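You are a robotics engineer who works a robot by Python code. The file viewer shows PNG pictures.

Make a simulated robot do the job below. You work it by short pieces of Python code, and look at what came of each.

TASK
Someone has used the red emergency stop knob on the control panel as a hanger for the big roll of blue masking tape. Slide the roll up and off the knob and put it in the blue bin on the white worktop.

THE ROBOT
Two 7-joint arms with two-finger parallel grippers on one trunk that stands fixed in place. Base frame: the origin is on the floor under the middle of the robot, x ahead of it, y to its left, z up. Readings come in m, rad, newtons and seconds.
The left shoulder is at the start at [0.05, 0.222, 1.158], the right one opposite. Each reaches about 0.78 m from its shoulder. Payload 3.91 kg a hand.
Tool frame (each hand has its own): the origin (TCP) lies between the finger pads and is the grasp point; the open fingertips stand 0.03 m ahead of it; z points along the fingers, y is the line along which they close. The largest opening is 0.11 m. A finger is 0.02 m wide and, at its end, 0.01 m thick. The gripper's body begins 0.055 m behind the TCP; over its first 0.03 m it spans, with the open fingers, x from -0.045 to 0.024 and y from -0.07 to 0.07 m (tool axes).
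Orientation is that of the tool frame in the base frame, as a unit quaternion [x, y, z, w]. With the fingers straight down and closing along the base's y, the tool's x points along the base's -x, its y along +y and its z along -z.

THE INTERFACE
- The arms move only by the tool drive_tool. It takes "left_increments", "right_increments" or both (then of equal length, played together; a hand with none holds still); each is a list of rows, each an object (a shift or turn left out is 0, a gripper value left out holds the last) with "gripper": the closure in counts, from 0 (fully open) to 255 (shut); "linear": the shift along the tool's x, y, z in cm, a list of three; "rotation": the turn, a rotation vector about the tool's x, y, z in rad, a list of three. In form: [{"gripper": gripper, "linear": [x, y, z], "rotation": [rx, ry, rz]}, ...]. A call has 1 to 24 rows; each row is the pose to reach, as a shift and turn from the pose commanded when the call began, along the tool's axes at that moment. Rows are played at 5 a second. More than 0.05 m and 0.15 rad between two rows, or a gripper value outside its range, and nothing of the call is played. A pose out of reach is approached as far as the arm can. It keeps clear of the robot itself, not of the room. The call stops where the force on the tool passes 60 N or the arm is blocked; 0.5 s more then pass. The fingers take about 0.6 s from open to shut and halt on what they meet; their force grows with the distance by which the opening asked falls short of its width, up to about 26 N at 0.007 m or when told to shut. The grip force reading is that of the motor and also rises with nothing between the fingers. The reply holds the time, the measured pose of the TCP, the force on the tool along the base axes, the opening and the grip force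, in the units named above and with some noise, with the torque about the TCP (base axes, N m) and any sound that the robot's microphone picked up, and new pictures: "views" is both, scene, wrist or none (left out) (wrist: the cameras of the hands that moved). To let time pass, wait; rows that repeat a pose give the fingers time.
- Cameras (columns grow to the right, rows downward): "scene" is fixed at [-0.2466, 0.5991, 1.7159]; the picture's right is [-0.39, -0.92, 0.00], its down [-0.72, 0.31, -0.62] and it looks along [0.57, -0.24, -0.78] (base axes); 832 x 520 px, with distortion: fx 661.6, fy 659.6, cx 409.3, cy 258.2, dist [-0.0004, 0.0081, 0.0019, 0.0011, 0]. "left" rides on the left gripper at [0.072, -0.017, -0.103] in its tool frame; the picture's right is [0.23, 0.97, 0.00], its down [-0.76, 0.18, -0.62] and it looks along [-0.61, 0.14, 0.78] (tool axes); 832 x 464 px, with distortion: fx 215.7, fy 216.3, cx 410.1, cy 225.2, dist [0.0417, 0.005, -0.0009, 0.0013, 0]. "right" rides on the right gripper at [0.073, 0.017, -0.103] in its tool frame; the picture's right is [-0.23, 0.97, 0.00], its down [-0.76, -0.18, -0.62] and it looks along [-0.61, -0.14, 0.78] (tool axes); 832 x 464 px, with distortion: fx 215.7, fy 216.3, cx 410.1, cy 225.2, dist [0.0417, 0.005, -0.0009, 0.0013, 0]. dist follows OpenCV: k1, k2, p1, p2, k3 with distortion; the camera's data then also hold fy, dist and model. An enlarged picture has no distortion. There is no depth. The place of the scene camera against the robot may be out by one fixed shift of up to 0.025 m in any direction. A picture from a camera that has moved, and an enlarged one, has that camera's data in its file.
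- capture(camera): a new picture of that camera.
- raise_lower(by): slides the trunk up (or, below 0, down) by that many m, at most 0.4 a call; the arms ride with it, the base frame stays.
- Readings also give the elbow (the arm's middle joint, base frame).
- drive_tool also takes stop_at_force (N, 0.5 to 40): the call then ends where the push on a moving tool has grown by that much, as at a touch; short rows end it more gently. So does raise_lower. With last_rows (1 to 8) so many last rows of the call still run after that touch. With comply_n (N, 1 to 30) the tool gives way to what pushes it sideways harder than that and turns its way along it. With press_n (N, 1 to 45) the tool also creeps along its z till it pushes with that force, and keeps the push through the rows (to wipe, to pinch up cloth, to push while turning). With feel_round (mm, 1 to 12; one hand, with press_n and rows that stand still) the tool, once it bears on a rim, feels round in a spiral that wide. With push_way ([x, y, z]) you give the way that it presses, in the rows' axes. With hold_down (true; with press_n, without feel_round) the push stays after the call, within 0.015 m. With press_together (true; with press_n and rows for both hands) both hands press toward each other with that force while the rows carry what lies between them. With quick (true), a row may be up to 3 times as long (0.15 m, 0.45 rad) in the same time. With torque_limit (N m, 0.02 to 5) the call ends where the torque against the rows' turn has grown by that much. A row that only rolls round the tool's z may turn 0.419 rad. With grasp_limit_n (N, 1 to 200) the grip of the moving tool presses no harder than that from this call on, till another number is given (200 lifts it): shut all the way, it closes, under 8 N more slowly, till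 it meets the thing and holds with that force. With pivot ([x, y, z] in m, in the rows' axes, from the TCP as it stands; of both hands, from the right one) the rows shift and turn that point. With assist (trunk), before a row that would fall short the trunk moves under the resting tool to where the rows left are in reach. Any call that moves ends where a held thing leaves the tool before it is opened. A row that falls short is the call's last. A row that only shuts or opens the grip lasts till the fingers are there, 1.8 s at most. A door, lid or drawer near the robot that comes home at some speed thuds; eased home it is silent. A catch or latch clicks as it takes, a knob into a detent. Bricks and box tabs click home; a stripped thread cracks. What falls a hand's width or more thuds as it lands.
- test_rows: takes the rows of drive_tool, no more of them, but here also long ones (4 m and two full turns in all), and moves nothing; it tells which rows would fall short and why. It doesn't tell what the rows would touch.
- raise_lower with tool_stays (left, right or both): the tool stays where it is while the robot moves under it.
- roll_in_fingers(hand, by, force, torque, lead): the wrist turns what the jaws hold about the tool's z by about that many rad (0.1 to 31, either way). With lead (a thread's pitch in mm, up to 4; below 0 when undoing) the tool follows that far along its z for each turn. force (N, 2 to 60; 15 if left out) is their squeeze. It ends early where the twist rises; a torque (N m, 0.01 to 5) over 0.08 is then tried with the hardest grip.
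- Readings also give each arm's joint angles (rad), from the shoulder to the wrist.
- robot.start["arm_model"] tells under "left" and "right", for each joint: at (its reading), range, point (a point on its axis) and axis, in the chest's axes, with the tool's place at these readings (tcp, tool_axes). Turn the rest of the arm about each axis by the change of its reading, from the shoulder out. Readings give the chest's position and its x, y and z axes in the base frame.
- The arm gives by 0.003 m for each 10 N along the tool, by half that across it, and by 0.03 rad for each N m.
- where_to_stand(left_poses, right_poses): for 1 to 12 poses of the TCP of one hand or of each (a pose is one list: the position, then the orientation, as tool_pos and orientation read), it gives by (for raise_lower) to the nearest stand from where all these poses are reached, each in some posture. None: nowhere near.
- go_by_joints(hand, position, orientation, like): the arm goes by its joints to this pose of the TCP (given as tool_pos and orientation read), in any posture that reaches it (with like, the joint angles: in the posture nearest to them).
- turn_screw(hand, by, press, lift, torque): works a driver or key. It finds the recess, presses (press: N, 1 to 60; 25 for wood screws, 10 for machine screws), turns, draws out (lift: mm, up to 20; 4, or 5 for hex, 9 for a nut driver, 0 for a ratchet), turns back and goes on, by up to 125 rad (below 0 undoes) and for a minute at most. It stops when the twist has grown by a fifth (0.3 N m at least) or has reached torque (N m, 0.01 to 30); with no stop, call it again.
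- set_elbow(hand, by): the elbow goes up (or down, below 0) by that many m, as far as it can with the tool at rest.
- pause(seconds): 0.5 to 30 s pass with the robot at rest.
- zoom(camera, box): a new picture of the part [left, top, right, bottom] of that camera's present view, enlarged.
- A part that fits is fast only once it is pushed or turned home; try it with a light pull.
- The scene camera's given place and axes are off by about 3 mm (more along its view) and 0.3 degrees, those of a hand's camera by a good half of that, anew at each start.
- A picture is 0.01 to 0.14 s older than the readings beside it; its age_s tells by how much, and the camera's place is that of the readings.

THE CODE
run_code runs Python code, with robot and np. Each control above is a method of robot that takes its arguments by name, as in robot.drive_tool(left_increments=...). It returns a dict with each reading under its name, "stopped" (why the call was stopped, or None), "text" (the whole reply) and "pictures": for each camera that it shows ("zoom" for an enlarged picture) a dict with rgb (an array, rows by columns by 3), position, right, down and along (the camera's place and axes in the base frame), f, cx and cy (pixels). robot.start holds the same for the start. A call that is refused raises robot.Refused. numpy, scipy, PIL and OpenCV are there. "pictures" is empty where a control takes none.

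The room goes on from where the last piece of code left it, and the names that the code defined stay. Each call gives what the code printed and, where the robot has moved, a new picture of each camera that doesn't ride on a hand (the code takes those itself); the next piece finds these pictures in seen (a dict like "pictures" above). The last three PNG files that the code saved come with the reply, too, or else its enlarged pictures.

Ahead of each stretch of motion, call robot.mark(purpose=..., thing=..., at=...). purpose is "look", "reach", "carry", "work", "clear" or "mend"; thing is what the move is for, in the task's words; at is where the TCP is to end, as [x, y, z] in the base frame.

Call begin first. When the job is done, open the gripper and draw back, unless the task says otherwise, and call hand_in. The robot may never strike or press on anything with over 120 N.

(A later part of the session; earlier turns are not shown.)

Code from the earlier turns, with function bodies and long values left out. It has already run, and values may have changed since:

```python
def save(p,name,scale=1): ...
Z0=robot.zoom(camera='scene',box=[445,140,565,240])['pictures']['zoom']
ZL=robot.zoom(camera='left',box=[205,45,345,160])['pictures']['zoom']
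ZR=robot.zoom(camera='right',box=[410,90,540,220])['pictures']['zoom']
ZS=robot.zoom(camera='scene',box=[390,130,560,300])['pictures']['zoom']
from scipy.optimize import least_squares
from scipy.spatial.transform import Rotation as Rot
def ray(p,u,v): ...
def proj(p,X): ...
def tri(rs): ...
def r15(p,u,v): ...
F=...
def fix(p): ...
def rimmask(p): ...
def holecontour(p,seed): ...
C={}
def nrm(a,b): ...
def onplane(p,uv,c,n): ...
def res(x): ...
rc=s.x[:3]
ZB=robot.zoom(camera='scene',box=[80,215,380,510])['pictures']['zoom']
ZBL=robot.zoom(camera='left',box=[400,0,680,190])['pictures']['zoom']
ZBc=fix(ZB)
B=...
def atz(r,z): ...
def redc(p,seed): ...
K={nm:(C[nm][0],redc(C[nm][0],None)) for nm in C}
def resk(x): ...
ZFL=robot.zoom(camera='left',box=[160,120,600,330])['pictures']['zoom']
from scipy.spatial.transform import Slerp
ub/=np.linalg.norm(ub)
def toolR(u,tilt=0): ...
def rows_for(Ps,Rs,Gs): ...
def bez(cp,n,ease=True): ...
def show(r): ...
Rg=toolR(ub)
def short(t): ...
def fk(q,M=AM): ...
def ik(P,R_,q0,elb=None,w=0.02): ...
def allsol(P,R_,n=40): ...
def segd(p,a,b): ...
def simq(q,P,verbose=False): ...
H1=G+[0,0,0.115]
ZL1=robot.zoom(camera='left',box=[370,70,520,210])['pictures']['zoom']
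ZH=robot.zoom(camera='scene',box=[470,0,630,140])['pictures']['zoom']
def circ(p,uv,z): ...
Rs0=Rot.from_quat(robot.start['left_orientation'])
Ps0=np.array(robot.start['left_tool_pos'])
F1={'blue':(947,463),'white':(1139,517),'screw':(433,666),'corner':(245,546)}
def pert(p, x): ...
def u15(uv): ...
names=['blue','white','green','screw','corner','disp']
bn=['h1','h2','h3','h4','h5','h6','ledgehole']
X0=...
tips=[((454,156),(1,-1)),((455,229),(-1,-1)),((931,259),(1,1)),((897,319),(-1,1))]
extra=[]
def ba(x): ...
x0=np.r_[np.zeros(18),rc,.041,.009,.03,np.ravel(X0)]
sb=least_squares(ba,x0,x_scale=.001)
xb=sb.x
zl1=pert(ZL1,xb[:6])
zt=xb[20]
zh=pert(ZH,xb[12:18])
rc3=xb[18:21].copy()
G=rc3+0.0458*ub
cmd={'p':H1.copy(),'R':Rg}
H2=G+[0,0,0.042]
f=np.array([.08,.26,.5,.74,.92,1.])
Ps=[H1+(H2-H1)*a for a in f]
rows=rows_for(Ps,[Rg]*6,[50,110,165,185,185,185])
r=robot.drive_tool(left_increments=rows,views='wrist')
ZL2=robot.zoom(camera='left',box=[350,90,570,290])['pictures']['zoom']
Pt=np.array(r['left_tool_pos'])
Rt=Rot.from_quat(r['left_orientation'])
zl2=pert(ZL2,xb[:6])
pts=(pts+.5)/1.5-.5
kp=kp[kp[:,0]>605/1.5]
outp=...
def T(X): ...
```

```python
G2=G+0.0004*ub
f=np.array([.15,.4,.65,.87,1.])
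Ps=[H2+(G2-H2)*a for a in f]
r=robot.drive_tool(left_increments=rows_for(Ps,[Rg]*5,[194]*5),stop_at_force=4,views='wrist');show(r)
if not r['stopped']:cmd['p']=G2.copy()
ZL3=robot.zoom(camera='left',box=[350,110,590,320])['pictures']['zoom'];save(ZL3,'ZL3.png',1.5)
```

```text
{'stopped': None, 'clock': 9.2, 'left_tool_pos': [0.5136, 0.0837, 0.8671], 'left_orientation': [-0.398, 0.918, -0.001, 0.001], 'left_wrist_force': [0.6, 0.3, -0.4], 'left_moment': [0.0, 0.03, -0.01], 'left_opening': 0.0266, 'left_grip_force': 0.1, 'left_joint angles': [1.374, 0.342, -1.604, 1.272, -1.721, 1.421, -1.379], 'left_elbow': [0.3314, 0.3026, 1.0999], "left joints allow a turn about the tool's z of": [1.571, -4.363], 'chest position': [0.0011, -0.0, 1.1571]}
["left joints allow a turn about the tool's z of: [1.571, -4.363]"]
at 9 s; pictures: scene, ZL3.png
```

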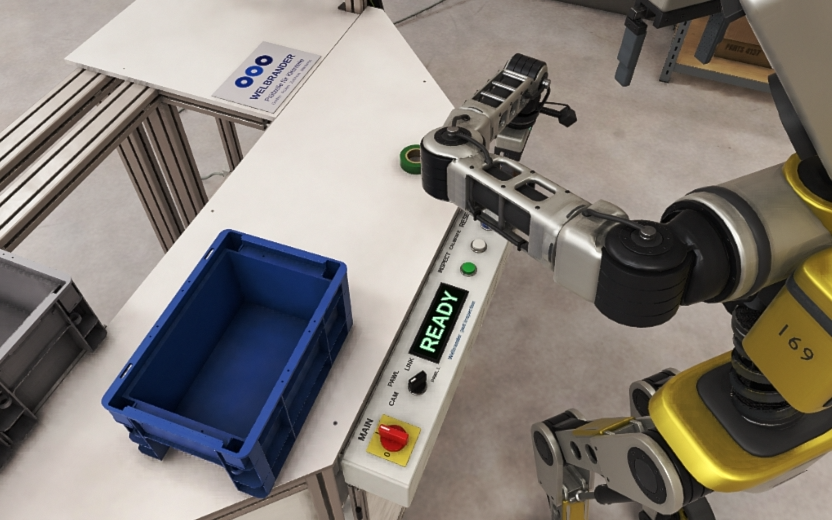

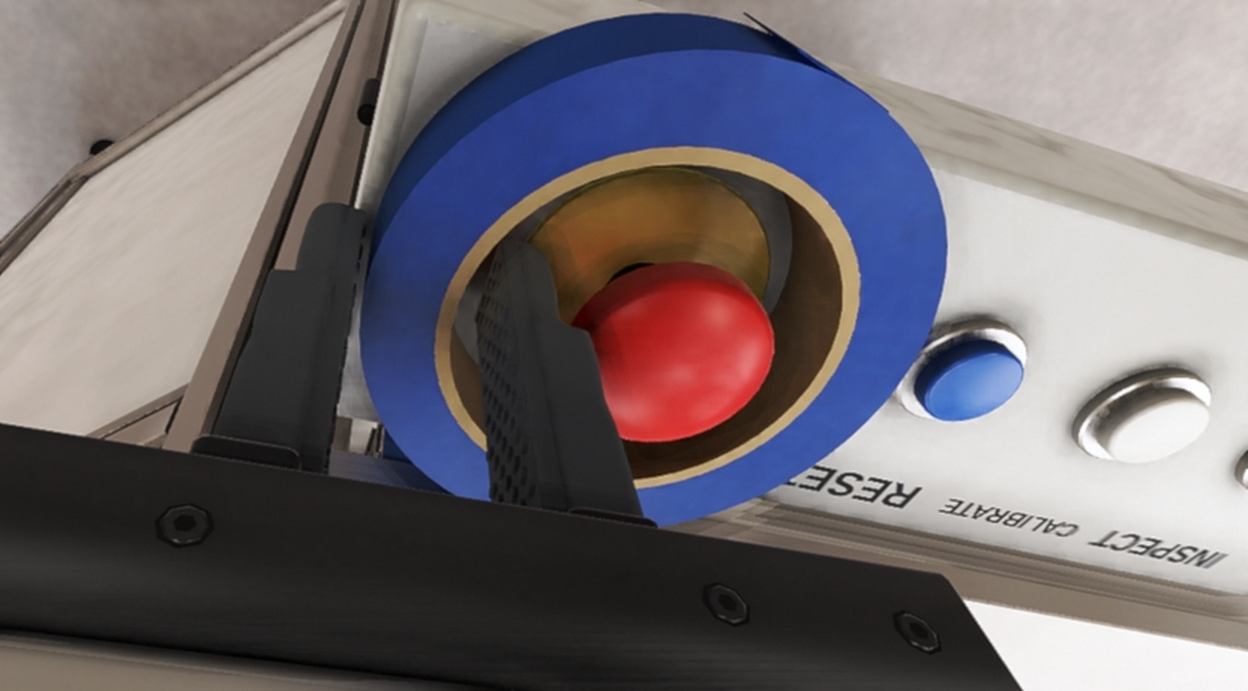

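```python
r=robot.drive_tool(left_increments=[{'gripper':255}],views='wrist');show(r)
ZL4=robot.zoom(camera='left',box=[350,110,590,320])['pictures']['zoom'];save(ZL4,'ZL4.png',1.5)
```

```text
{'stopped': None, 'clock': 9.8, 'left_tool_pos': [0.5136, 0.0836, 0.8669], 'left_orientation': [-0.398, 0.918, -0.001, 0.001], 'left_wrist_force': [0.4, 0.2, 0.0], 'left_mean force': [0.11, -0.07, 0.24], 'left_moment': [-0.04, -0.01, 0.0], 'left_opening': 0.0183, 'left_grip_force': 25.8, 'left_joint angles': [1.374, 0.342, -1.604, 1.274, -1.721, 1.421, -1.379], 'left_elbow': [0.3314, 0.3026, 1.0999], "left joints allow a turn about the tool's z of": [1.571, -4.363], 'chest position': [0.0011, -0.0, 1.1571]}
["left joints allow a turn about the tool's z of: [1.571, -4.363]"]
at 10 s; pictures: scene, ZL4.png
```

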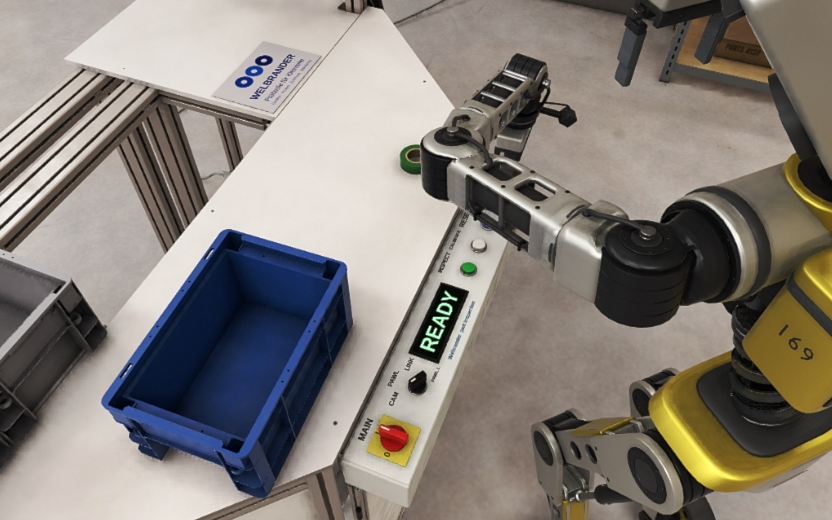

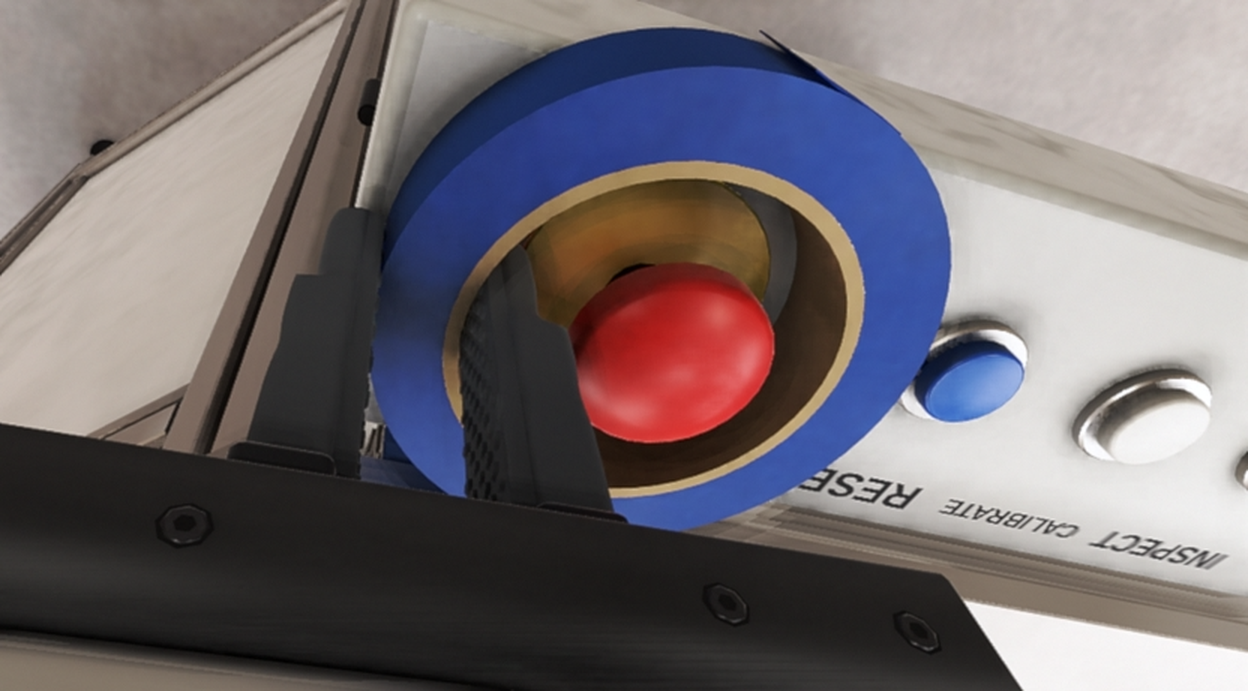

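```python
U=G2+[0,0,0.07]
robot.mark(purpose='work',thing='big roll of blue masking tape, up and off the emergency stop knob',at=[float(v) for v in U])
f=np.array([.06,.19,.36,.56,.76,.92,1.])
r=robot.drive_tool(left_increments=rows_for([G2+(U-G2)*a for a in f],[Rg]*7,[255]*7),views='wrist');show(r)
if not r['stopped']:cmd['p']=U.copy()
ZL5=robot.zoom(camera='left',box=[350,110,590,320])['pictures']['zoom'];save(ZL5,'ZL5.png',1.5)
ZR5=robot.zoom(camera='right',box=[390,110,540,250])['pictures']['zoom'];save(ZR5,'ZR5.png',1.5)
```

```text
{'stopped': None, 'clock': 11.5, 'left_tool_pos': [0.5159, 0.0829, 0.9376], 'left_orientation': [-0.398, 0.918, -0.002, 0.001], 'left_wrist_force': [-0.1, 0.4, 0.0], 'left_moment': [-0.05, -0.03, -0.02], 'left_opening': 0.0183, 'left_grip_force': 26.0, 'left_joint angles': [1.487, 0.363, -1.545, 1.328, -1.646, 1.545, -1.358], 'left_elbow': [0.334, 0.307, 1.1357], "left joints allow a turn about the tool's z of": [1.571, -4.363], 'chest position': [0.0011, -0.0, 1.1571]}
["left joints allow a turn about the tool's z of: [1.571, -4.363]"]
at 12 s; pictures: scene, ZL5.png, ZR5.png
```

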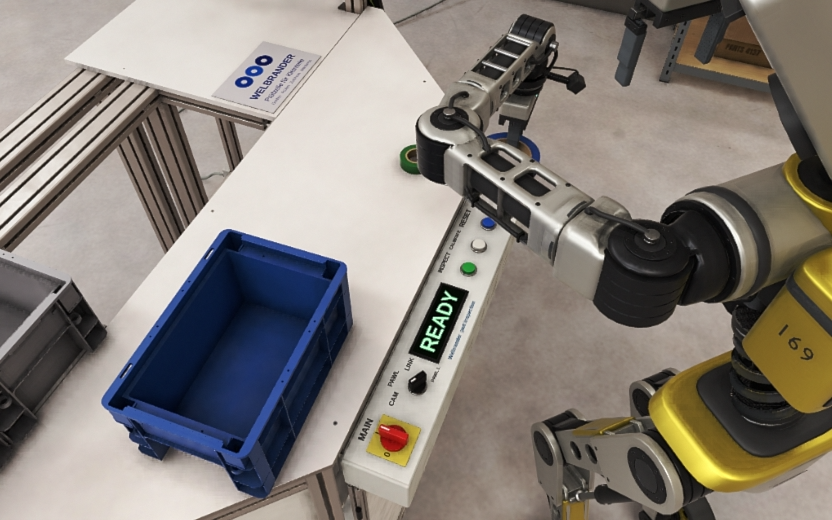

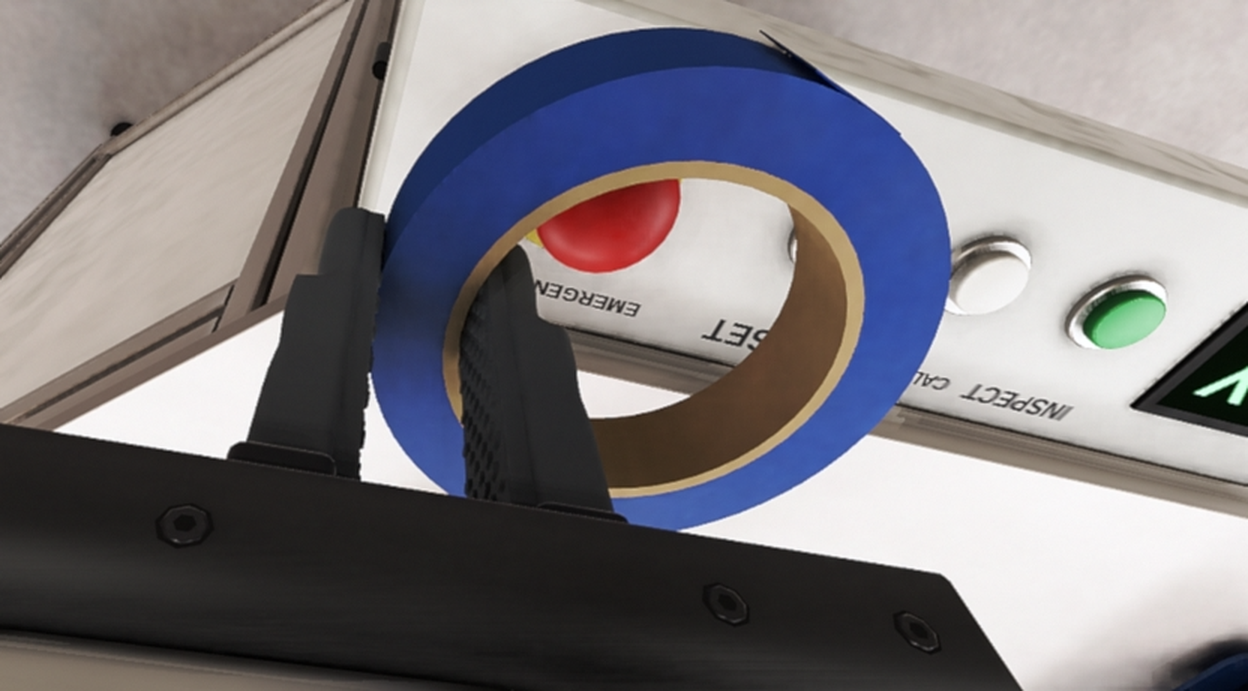

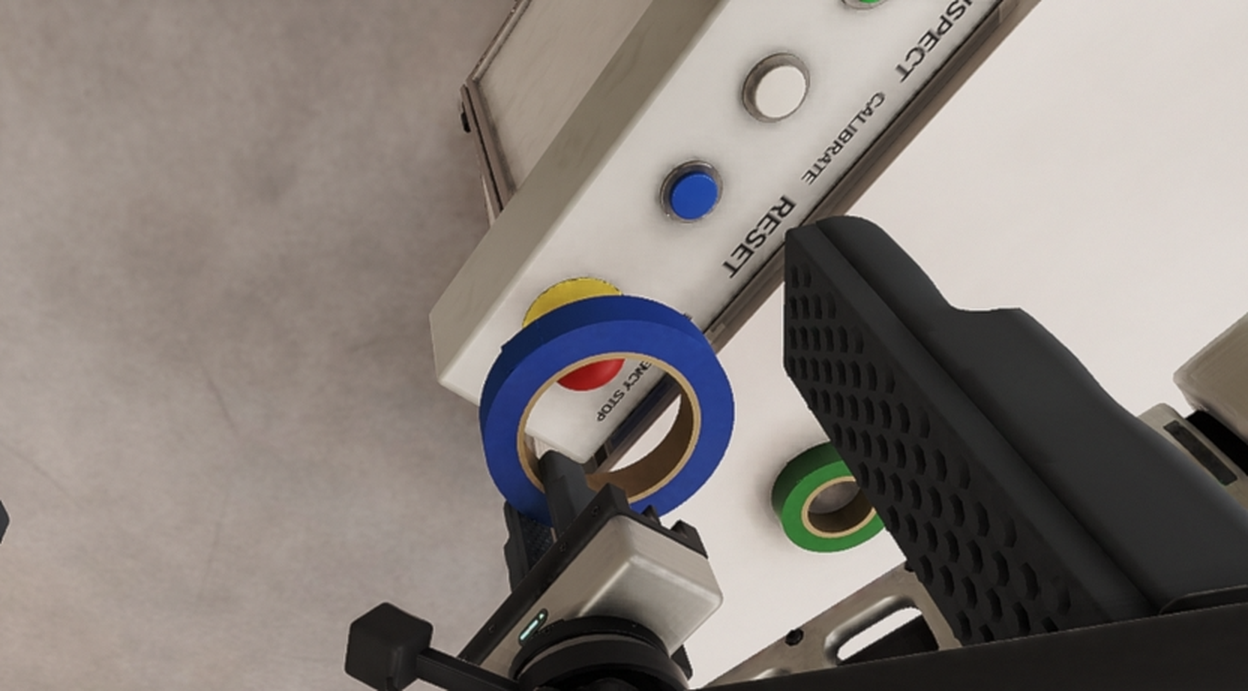

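```python
binc=np.array([0.2634,0.6424,0]);ub2=np.array([0.733,-0.680,0]);ub2/=np.linalg.norm(ub2);wb2=np.array([-ub2[1],ub2[0],0])
Rb=Rot.from_rotvec([0,0,np.radians(12)])*toolR(ub2)
Pb=binc+0.030*ub2+0.012*wb2;Pb[2]=0.89
HB=Pb.copy();HB[2]=1.055
Ps,f=bez([U,U+[0,0.03,0.14],HB+[0.12,-0.2,0.065],HB+[0.01,-0.01,0.04],HB],21)
sl=Slerp([0,1],Rot.concatenate([Rg,Rb]));Rs=sl(f)
for P,R_ in zip(Ps,Rs):
    c=P+R_.apply([0,0.046,0]);print(P,'roll lead edge along bin',round(float((c-binc)@ub2-0.056),3),'bottom',round(P[2]-0.036,3))
print(np.linalg.norm(np.diff(Ps,axis=0),axis=1).max())
rows=rows_for(Ps,Rs,[255]*len(Ps))
print(short(robot.test_rows(left_increments=rows)['text']))
print(short(robot.test_rows(left_increments=rows+rows_for([Pb],[Rb],[255]))['text']))
```

```text
[0.5149 0.0858 0.9435] roll lead edge along bin 0.461 bottom 0.908
[0.5139 0.0924 0.9598] roll lead edge along bin 0.456 bottom 0.924
[0.5105 0.107  0.9817] roll lead edge along bin 0.443 bottom 0.946
[0.5039 0.1306 1.0043] roll lead edge along bin 0.422 bottom 0.968
[0.4947 0.1607 1.0243] roll lead edge along bin 0.395 bottom 0.988
[0.484  0.1937 1.0407] roll lead edge along bin 0.365 bottom 1.005
[0.4722 0.2278 1.0538] roll lead edge along bin 0.333 bottom 1.018
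[0.4598 0.2625 1.0644] roll lead edge along bin 0.3 bottom 1.028
[0.4468 0.2976 1.073 ] roll lead edge along bin 0.267 bottom 1.037
[0.4332 0.3329 1.0797] roll lead edge along bin 0.233 bottom 1.044
[0.4191 0.3682 1.0849] roll lead edge along bin 0.199 bottom 1.049
[0.4046 0.4035 1.0886] roll lead edge along bin 0.164 bottom 1.053
[0.3896 0.4388 1.0908] roll lead edge along bin 0.129 bottom 1.055
[0.3741 0.4739 1.0916] roll lead edge along bin 0.094 bottom 1.056
[0.3581 0.5088 1.0908] roll lead edge along bin 0.059 bottom 1.055
[0.342  0.5426 1.0881] roll lead edge along bin 0.024 bottom 1.052
[0.3266 0.5733 1.0835] roll lead edge along bin -0.008 bottom 1.048
[0.3129 0.599  1.0771] roll lead edge along bin -0.035 bottom 1.041
[0.3022 0.6178 1.069 ] roll lead edge along bin -0.056 bottom 1.033
[0.2956 0.6282 1.0604] roll lead edge along bin -0.068 bottom 1.024
[0.2936 0.6308 1.055 ] roll lead edge along bin -0.071 bottom 1.019
0.038386720308351954
every row is in reach
every row is in reach
at 12 s; pictures: scene
```

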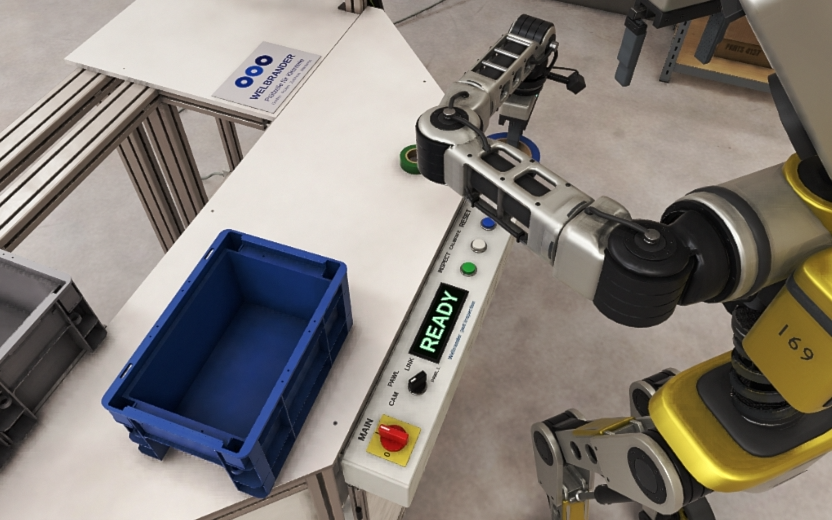

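```python
robot.mark(purpose='carry',thing='big roll of blue masking tape, into the blue bin',at=[float(v) for v in Pb])
r=robot.drive_tool(left_increments=rows,views='wrist');show(r)
if not r['stopped']:cmd={'p':HB.copy(),'R':Rb}
L6=r['pictures']['left'];save(L6,'L6.png',1.5)
ZL6=robot.zoom(camera='left',box=[200,40,700,320])['pictures']['zoom'];save(ZL6,'ZL6.png',1.5)
```

```text
{'stopped': None, 'clock': 16.1, 'left_tool_pos': [0.2949, 0.6321, 1.0573], 'left_orientation': [-0.494, 0.87, -0.001, -0.001], 'left_wrist_force': [0.1, -0.2, -0.9], 'left_moment': [-0.01, -0.04, 0.02], 'left_opening': 0.0183, 'left_grip_force': 26.2, 'left_joint angles': [1.691, 1.66, -1.365, 1.33, -1.66, 1.887, -2.454], 'left_elbow': [0.0463, 0.5202, 1.1606], "left joints allow a turn about the tool's z of": [0.524, -5.411], 'chest position': [0.0004, -0.0007, 1.1572]}
["left joints allow a turn about the tool's z of: [0.524, -5.411]"]
at 16 s; pictures: scene, L6.png, ZL6.png
```

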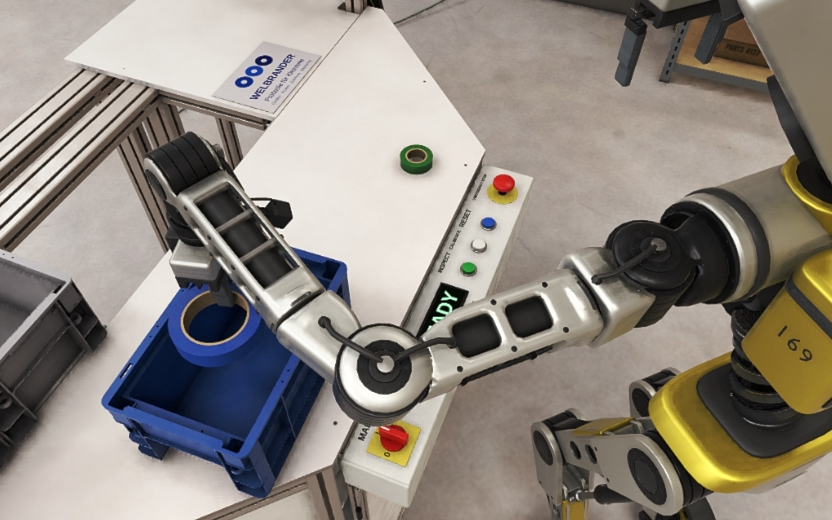

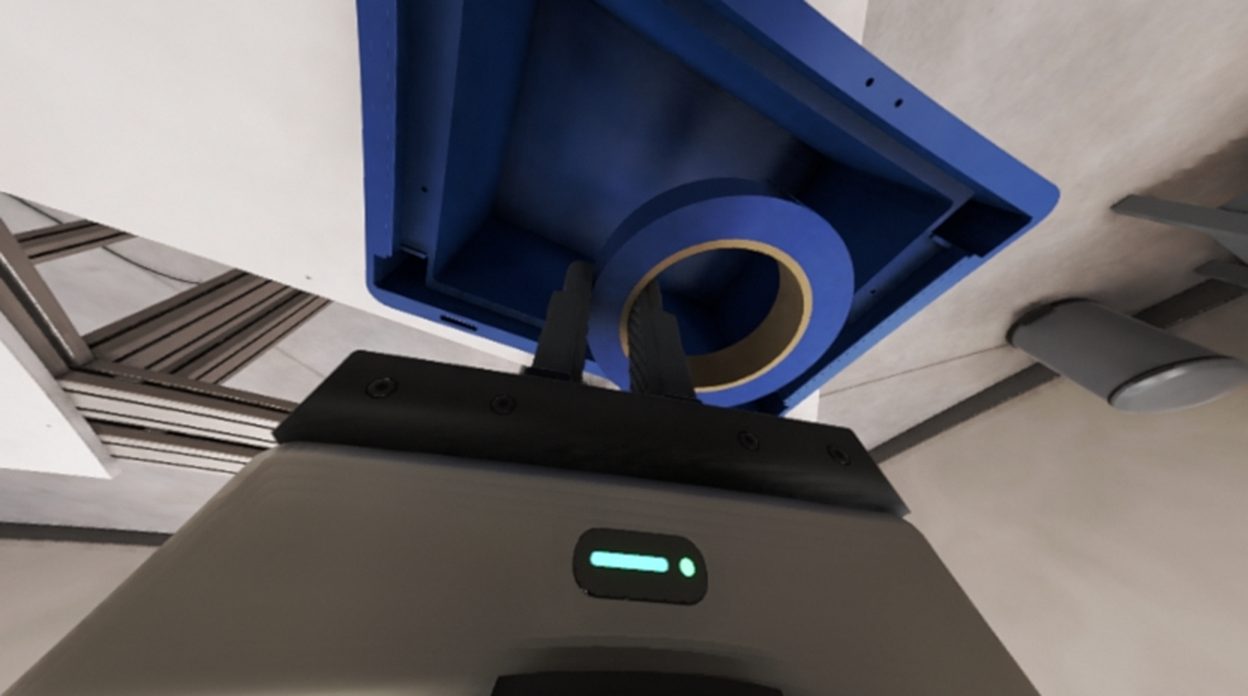

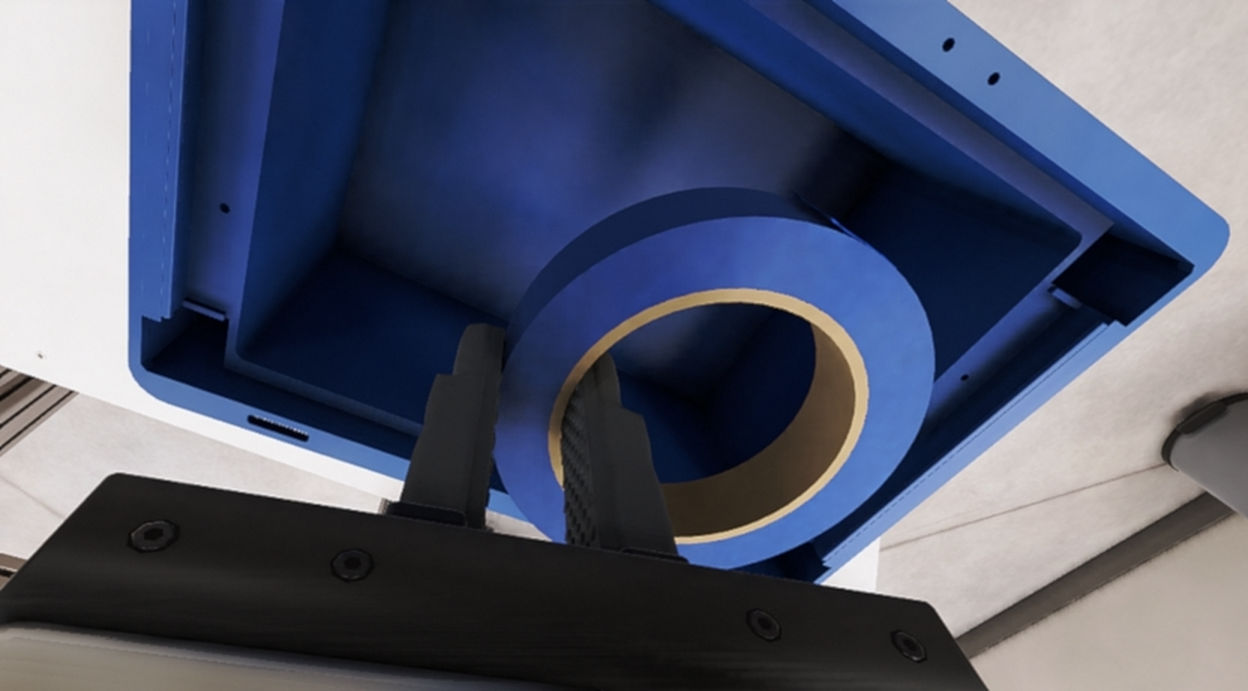

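```python
zl6=pert(ZL6,xb[:6]);zb=pert(ZB,xb[12:18])
def bf(X): X=np.array(X)-binc;return np.array([X@ub2,X@wb2,X[2]])
for k,a,c in (('hole a',(948,44),(778,410)),('hole b',(993,78),(762,439)),('ledge hole',(225,208),(712,109)),('ledge hole2',(964,377),(551,569)),('floor corner',(337,250),(661,224)),('inner top corner',(240,356),(617,95)),('slot',(278,428),(568,103))):
    X,e=tri([r15(zl6,*a),r15(zb,*c)]);print(k,bf(X),np.round(e,4))
for k,uv,z in (('near rim inner',(802,0),.996),('near rim inner',(1192,266),.996),('near ledge inner',(705,0),.98),('near ledge inner',(1075,232),.98),('far ledge inner',(420,425),.98),('far rim inner',(405,460),.996),('far rim inner',(145,366),.996)):
    print(k,bf(atz(r15(zl6,*uv),z)))
for z in (.853,.86,.867): print(z,[bf(atz(r15(zl6,*uv),z)) for uv in ((337,250),(885,160),(708,403))])
Pt=np.array(r['left_tool_pos']);Rt=Rot.from_quat(r['left_orientation'])
print('tcp',bf(Pt),'roll',bf(Pt+Rt.apply([0,.046,0])))
# camera housing as a cube behind the lens
A=np.stack([ZL6['right'],ZL6['down'],ZL6['along']],1)
for sx in (-1,1):
  for sy in (-1,1):
    for d in (0,-.026): print('cam',bf(ZL6['position']+A@[sx*.0125,sy*.0125,d])-[0,0,Pt[2]])
for x,y in ((-.045,.06),(-.045,-.06),(.024,.06),(.024,-.06)): print('body',bf(Pt+Rt.apply([x,y,-.055]))-[0,0,Pt[2]])
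```

```text
hole a [-0.0312 -0.093   0.997 ] [0.0013 0.0013]
hole b [-0.0472 -0.0929  0.997 ] [0.0012 0.0012]
ledge hole [0.125  0.0247 0.9879] [0.0009 0.0009]
ledge hole2 [-0.1304 -0.0277  0.982 ] [0.001 0.001]
floor corner [0.1145 0.0759 0.8696] [0.0009 0.0009]
inner top corner [0.1147 0.0747 0.9897] [0.0006 0.0006]
slot [0.0952 0.0911 0.9998] [0.0002 0.0002]
near rim inner [ 0.0052 -0.0834  0.996 ]
near rim inner [-0.1458 -0.0856  0.996 ]
near ledge inner [ 0.0224 -0.0756  0.98  ]
near ledge inner [-0.1194 -0.0791  0.98  ]
far ledge inner [0.048  0.0832 0.98  ]
far rim inner [0.0492 0.0896 0.996 ]
far rim inner [0.1412 0.0871 0.996 ]
0.853 [array([0.1175, 0.0844, 0.853 ]), array([-0.123 , -0.0783,  0.853 ]), array([-0.1293,  0.0801,  0.853 ])]
0.86 [array([0.1162, 0.0812, 0.86  ]), array([-0.1188, -0.0778,  0.86  ]), array([-0.125 ,  0.0771,  0.86  ])]
0.867 [array([0.1149, 0.0781, 0.867 ]), array([-0.1147, -0.0772,  0.867 ]), array([-0.1207,  0.074 ,  0.867 ])]
tcp [0.0301 0.0139 1.0573] roll [-0.0149  0.0043  1.0573]
cam [ 0.0763 -0.0577  0.0961]
cam [ 0.0832 -0.0723  0.1165]
cam [ 0.0681 -0.04    0.1116]
cam [ 0.0749 -0.0546  0.132 ]
cam [ 0.0537 -0.0683  0.0962]
cam [ 0.0606 -0.0829  0.1165]
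cam [ 0.0454 -0.0506  0.1117]
cam [ 0.0523 -0.0652  0.1321]
body [-0.038   0.0455  0.0548]
body [0.0793 0.0705 0.0549]
body [-0.0237 -0.022   0.055 ]
body [0.0937 0.003  0.0551]
at 16 s; pictures: none, as the robot has not moved
```

```python
robot.mark(purpose='carry',thing='big roll of blue masking tape, into the blue bin',at=[float(v) for v in Pb])
M=Pb-0.001*wb2;M[2]=0.917
f=np.array([.05,.18,.37,.58,.77,.91,1.])
r=robot.drive_tool(left_increments=rows_for([HB+(M-HB)*a for a in f],[Rb]*7,[255]*7));show(r)
if not r['stopped'] and np.linalg.norm(r['left_wrist_force'])<4:
    cmd['p']=M.copy()
    Ps=[M-[0,0,0.004*i] for i in range(1,10)]
    r=robot.drive_tool(left_increments=rows_for(Ps,[Rb]*9,[255]*9),stop_at_force=3,views='wrist');show(r)
    save(r['pictures']['left'],'L7.png',1.5)
ZS7=robot.zoom(camera='scene',box=[80,200,380,510])['pictures']['zoom'];save(ZS7,'ZS7.png',1.5)
```

```text
{'stopped': None, 'clock': 17.8, 'left_tool_pos': [0.2923, 0.6292, 0.9174], 'left_orientation': [-0.494, 0.87, -0.001, -0.001], 'left_wrist_force': [-0.8, 0.6, -1.5], 'left_moment': [-0.06, -0.04, 0.01], 'left_opening': 0.0182, 'left_grip_force': 26.2, 'left_joint angles': [1.449, 1.702, -1.637, 1.379, -1.517, 1.393, -2.438], 'left_elbow': [0.0319, 0.5179, 1.1556], "left joints allow a turn about the tool's z of": [0.524, -5.411], 'chest position': [0.0004, -0.0006, 1.1572]}
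["left joints allow a turn about the tool's z of: [0.524, -5.411]"]
{'stopped': "stopped in row 8 (left hand): the force on the tool changed by as much as was asked; the commanded pose now lies on the row's line, as far along as the tool got", 'clock': 19.9, 'left_tool_pos': [0.2925, 0.6305, 0.8917], 'left_orientation': [-0.494, 0.87, -0.001, -0.001], 'left_wrist_force': [-0.7, 0.0, 0.4], 'left_moment': [0.01, -0.11, -0.02], 'left_opening': 0.0182, 'left_grip_force': 25.8, 'left_joint angles': [1.403, 1.682, -1.684, 1.358, -1.491, 1.304, -2.447], 'left_elbow': [0.0382, 0.5202, 1.159], "left joints allow a turn about the tool's z of": [0.524, -5.411], 'chest position': [0.0003, -0.0008, 1.1572]}
["left joints allow a turn about the tool's z of: [0.524, -5.411]", "stopped in row 8 (left hand): the force on the tool changed by as much as was asked; the commanded pose now lies on the row's line, as far along as the tool got"]
at 20 s; pictures: scene, L7.png, ZS7.png
```

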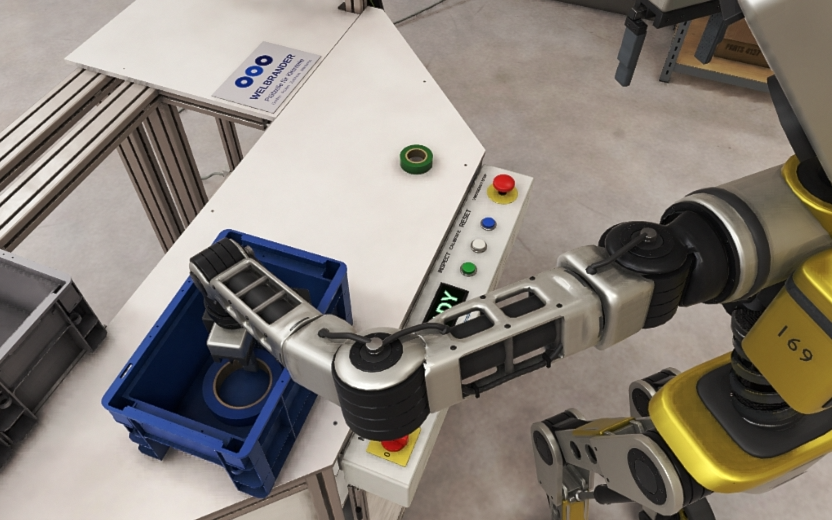

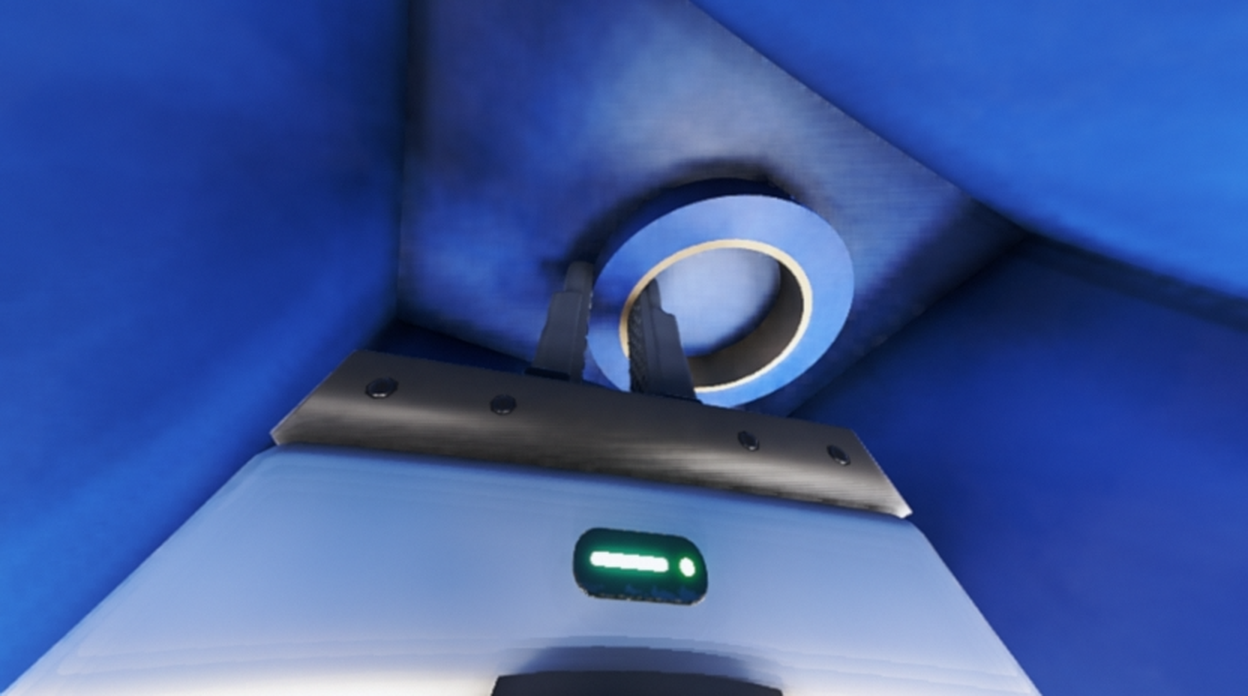

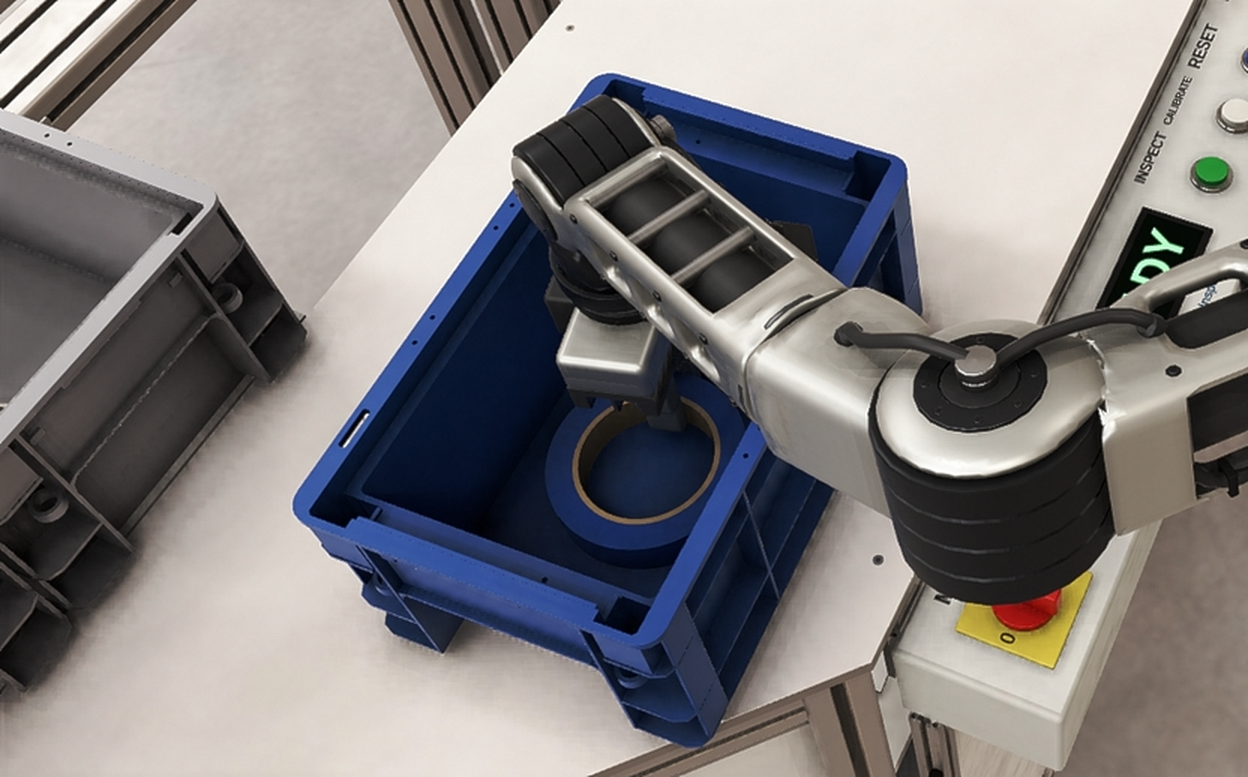

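```python
cur=np.array(r['left_tool_pos']);cmd['p']=np.array([M[0],M[1],cur[2]])
E=cmd['p'].copy();E[2]=1.10
f=np.array([0,0,.04,.14,.29,.46,.63,.79,.91,.98,1.])
Gs=[160,160,160,160,160,160,160,120,60,0,0]
rows=rows_for([cmd['p']+(E-cmd['p'])*a for a in f],[Rb]*len(f),Gs)
t=robot.test_rows(left_increments=rows)['text'];print(short(t))
if 'every row is in reach' in t:
    robot.mark(purpose='clear',thing='big roll of blue masking tape in the blue bin',at=[float(v) for v in E])
    r=robot.drive_tool(left_increments=rows,views='wrist');show(r)
    save(r['pictures']['left'],'L8.png',1.5)
    ZS8=robot.zoom(camera='scene',box=[80,200,380,510])['pictures']['zoom'];save(ZS8,'ZS8.png',1.5)
    Z8=robot.zoom(camera='scene',box=[445,140,565,240])['pictures']['zoom'];save(Z8,'Z8.png')
```

```text
every row is in reach
{'stopped': None, 'clock': 22.8, 'left_tool_pos': [0.2931, 0.6301, 1.1001], 'left_orientation': [-0.494, 0.87, 0.001, 0.001], 'left_wrist_force': [0.7, 0.7, 0.5], 'left_moment': [-0.02, 0.03, 0.02], 'left_opening': 0.1094, 'left_grip_force': 0.2, 'left_joint angles': [1.593, 1.614, -1.127, 1.292, -1.71, 2.016, -2.464], 'left_elbow': [0.0549, 0.5195, 1.1695], "left joints allow a turn about the tool's z of": [0.524, -5.411], 'chest position': [0.0007, 0.0014, 1.1608]}
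["left joints allow a turn about the tool's z of: [0.524, -5.411]"]
at 23 s; pictures: scene, L8.png, ZS8.png, Z8.png
```

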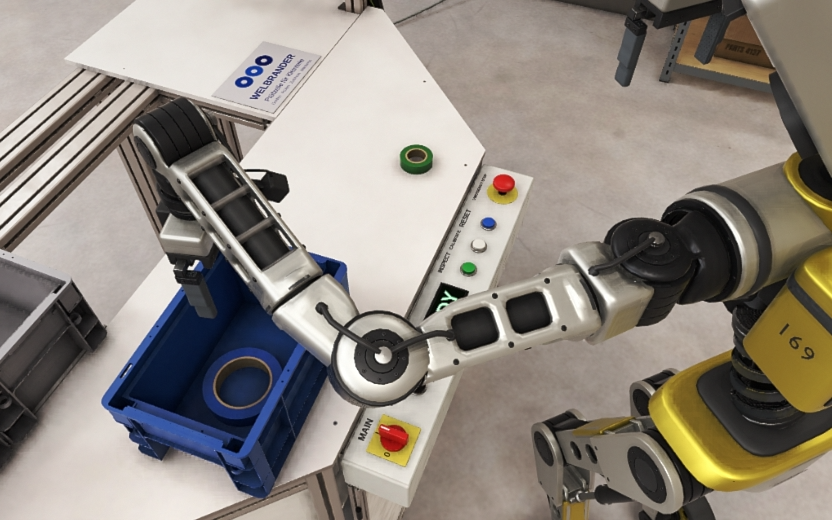

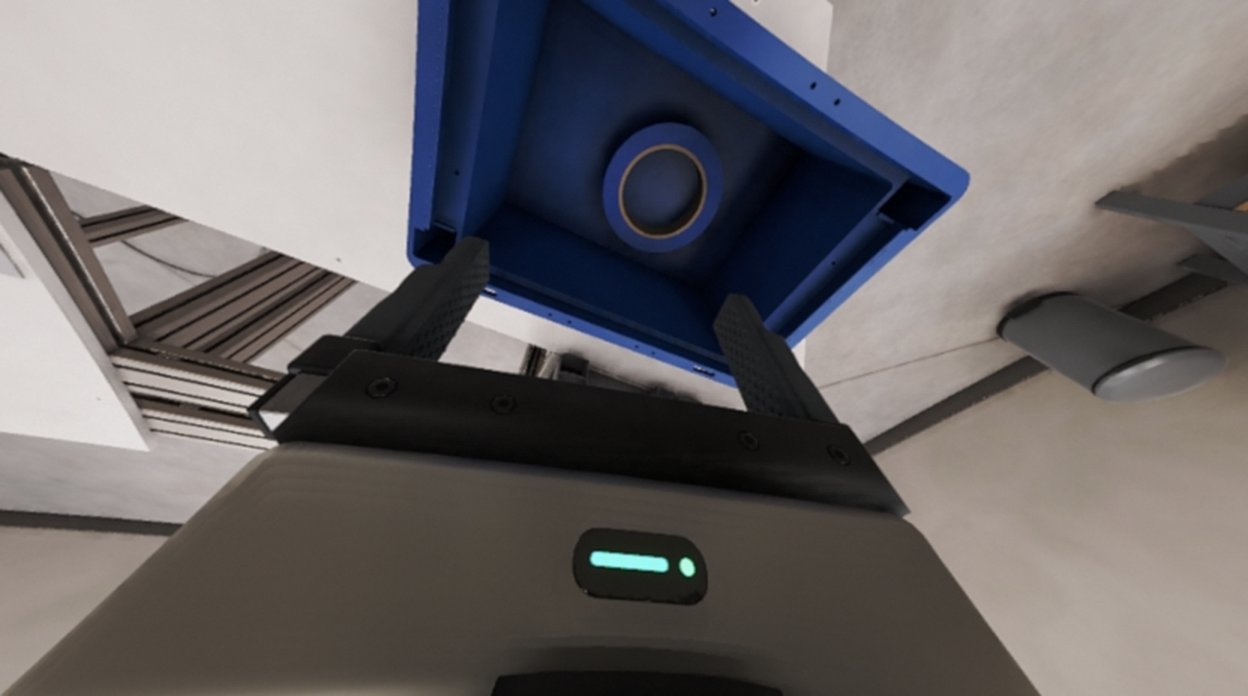

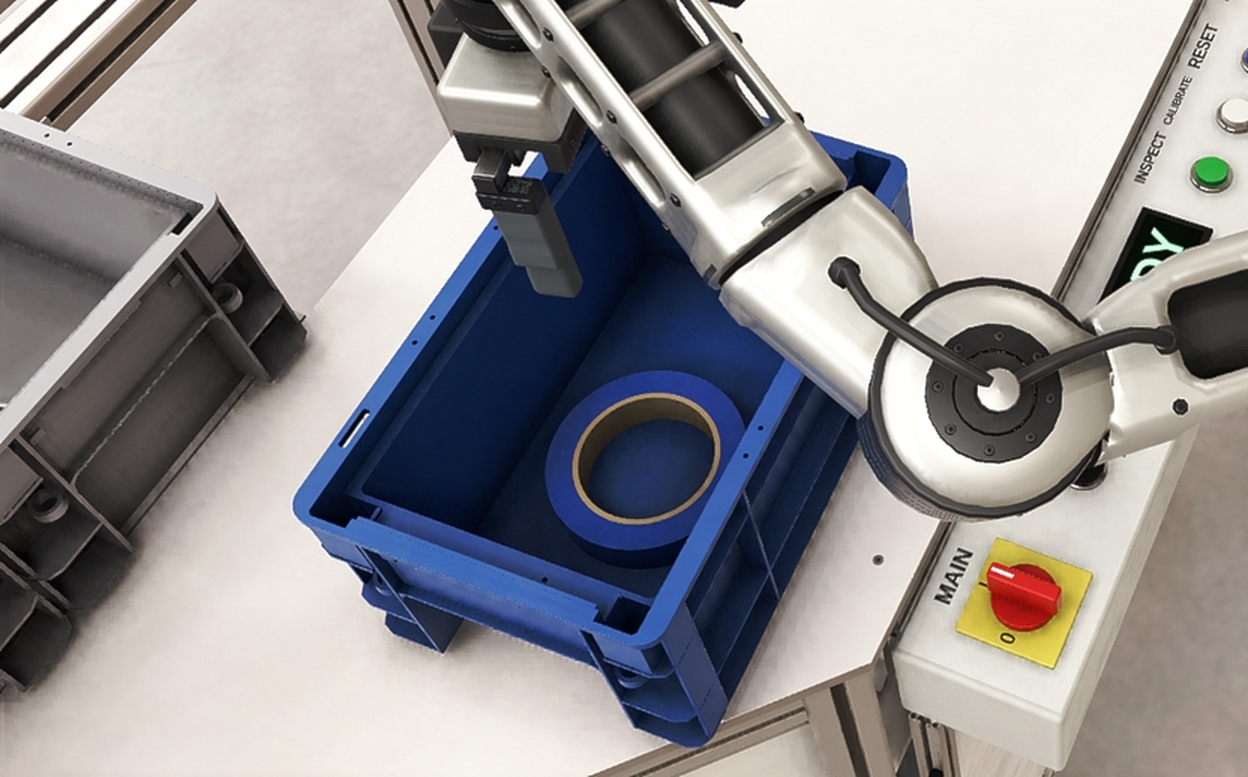

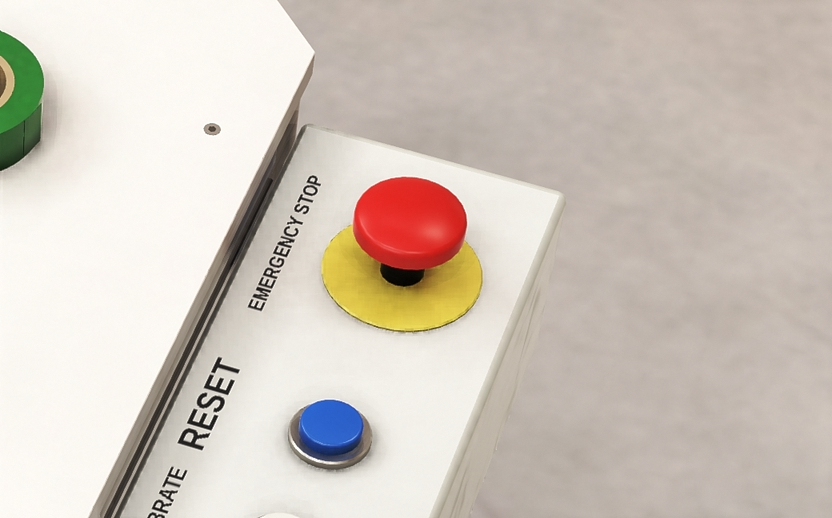

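Request:
hand_in()

```text
Handed in.
```

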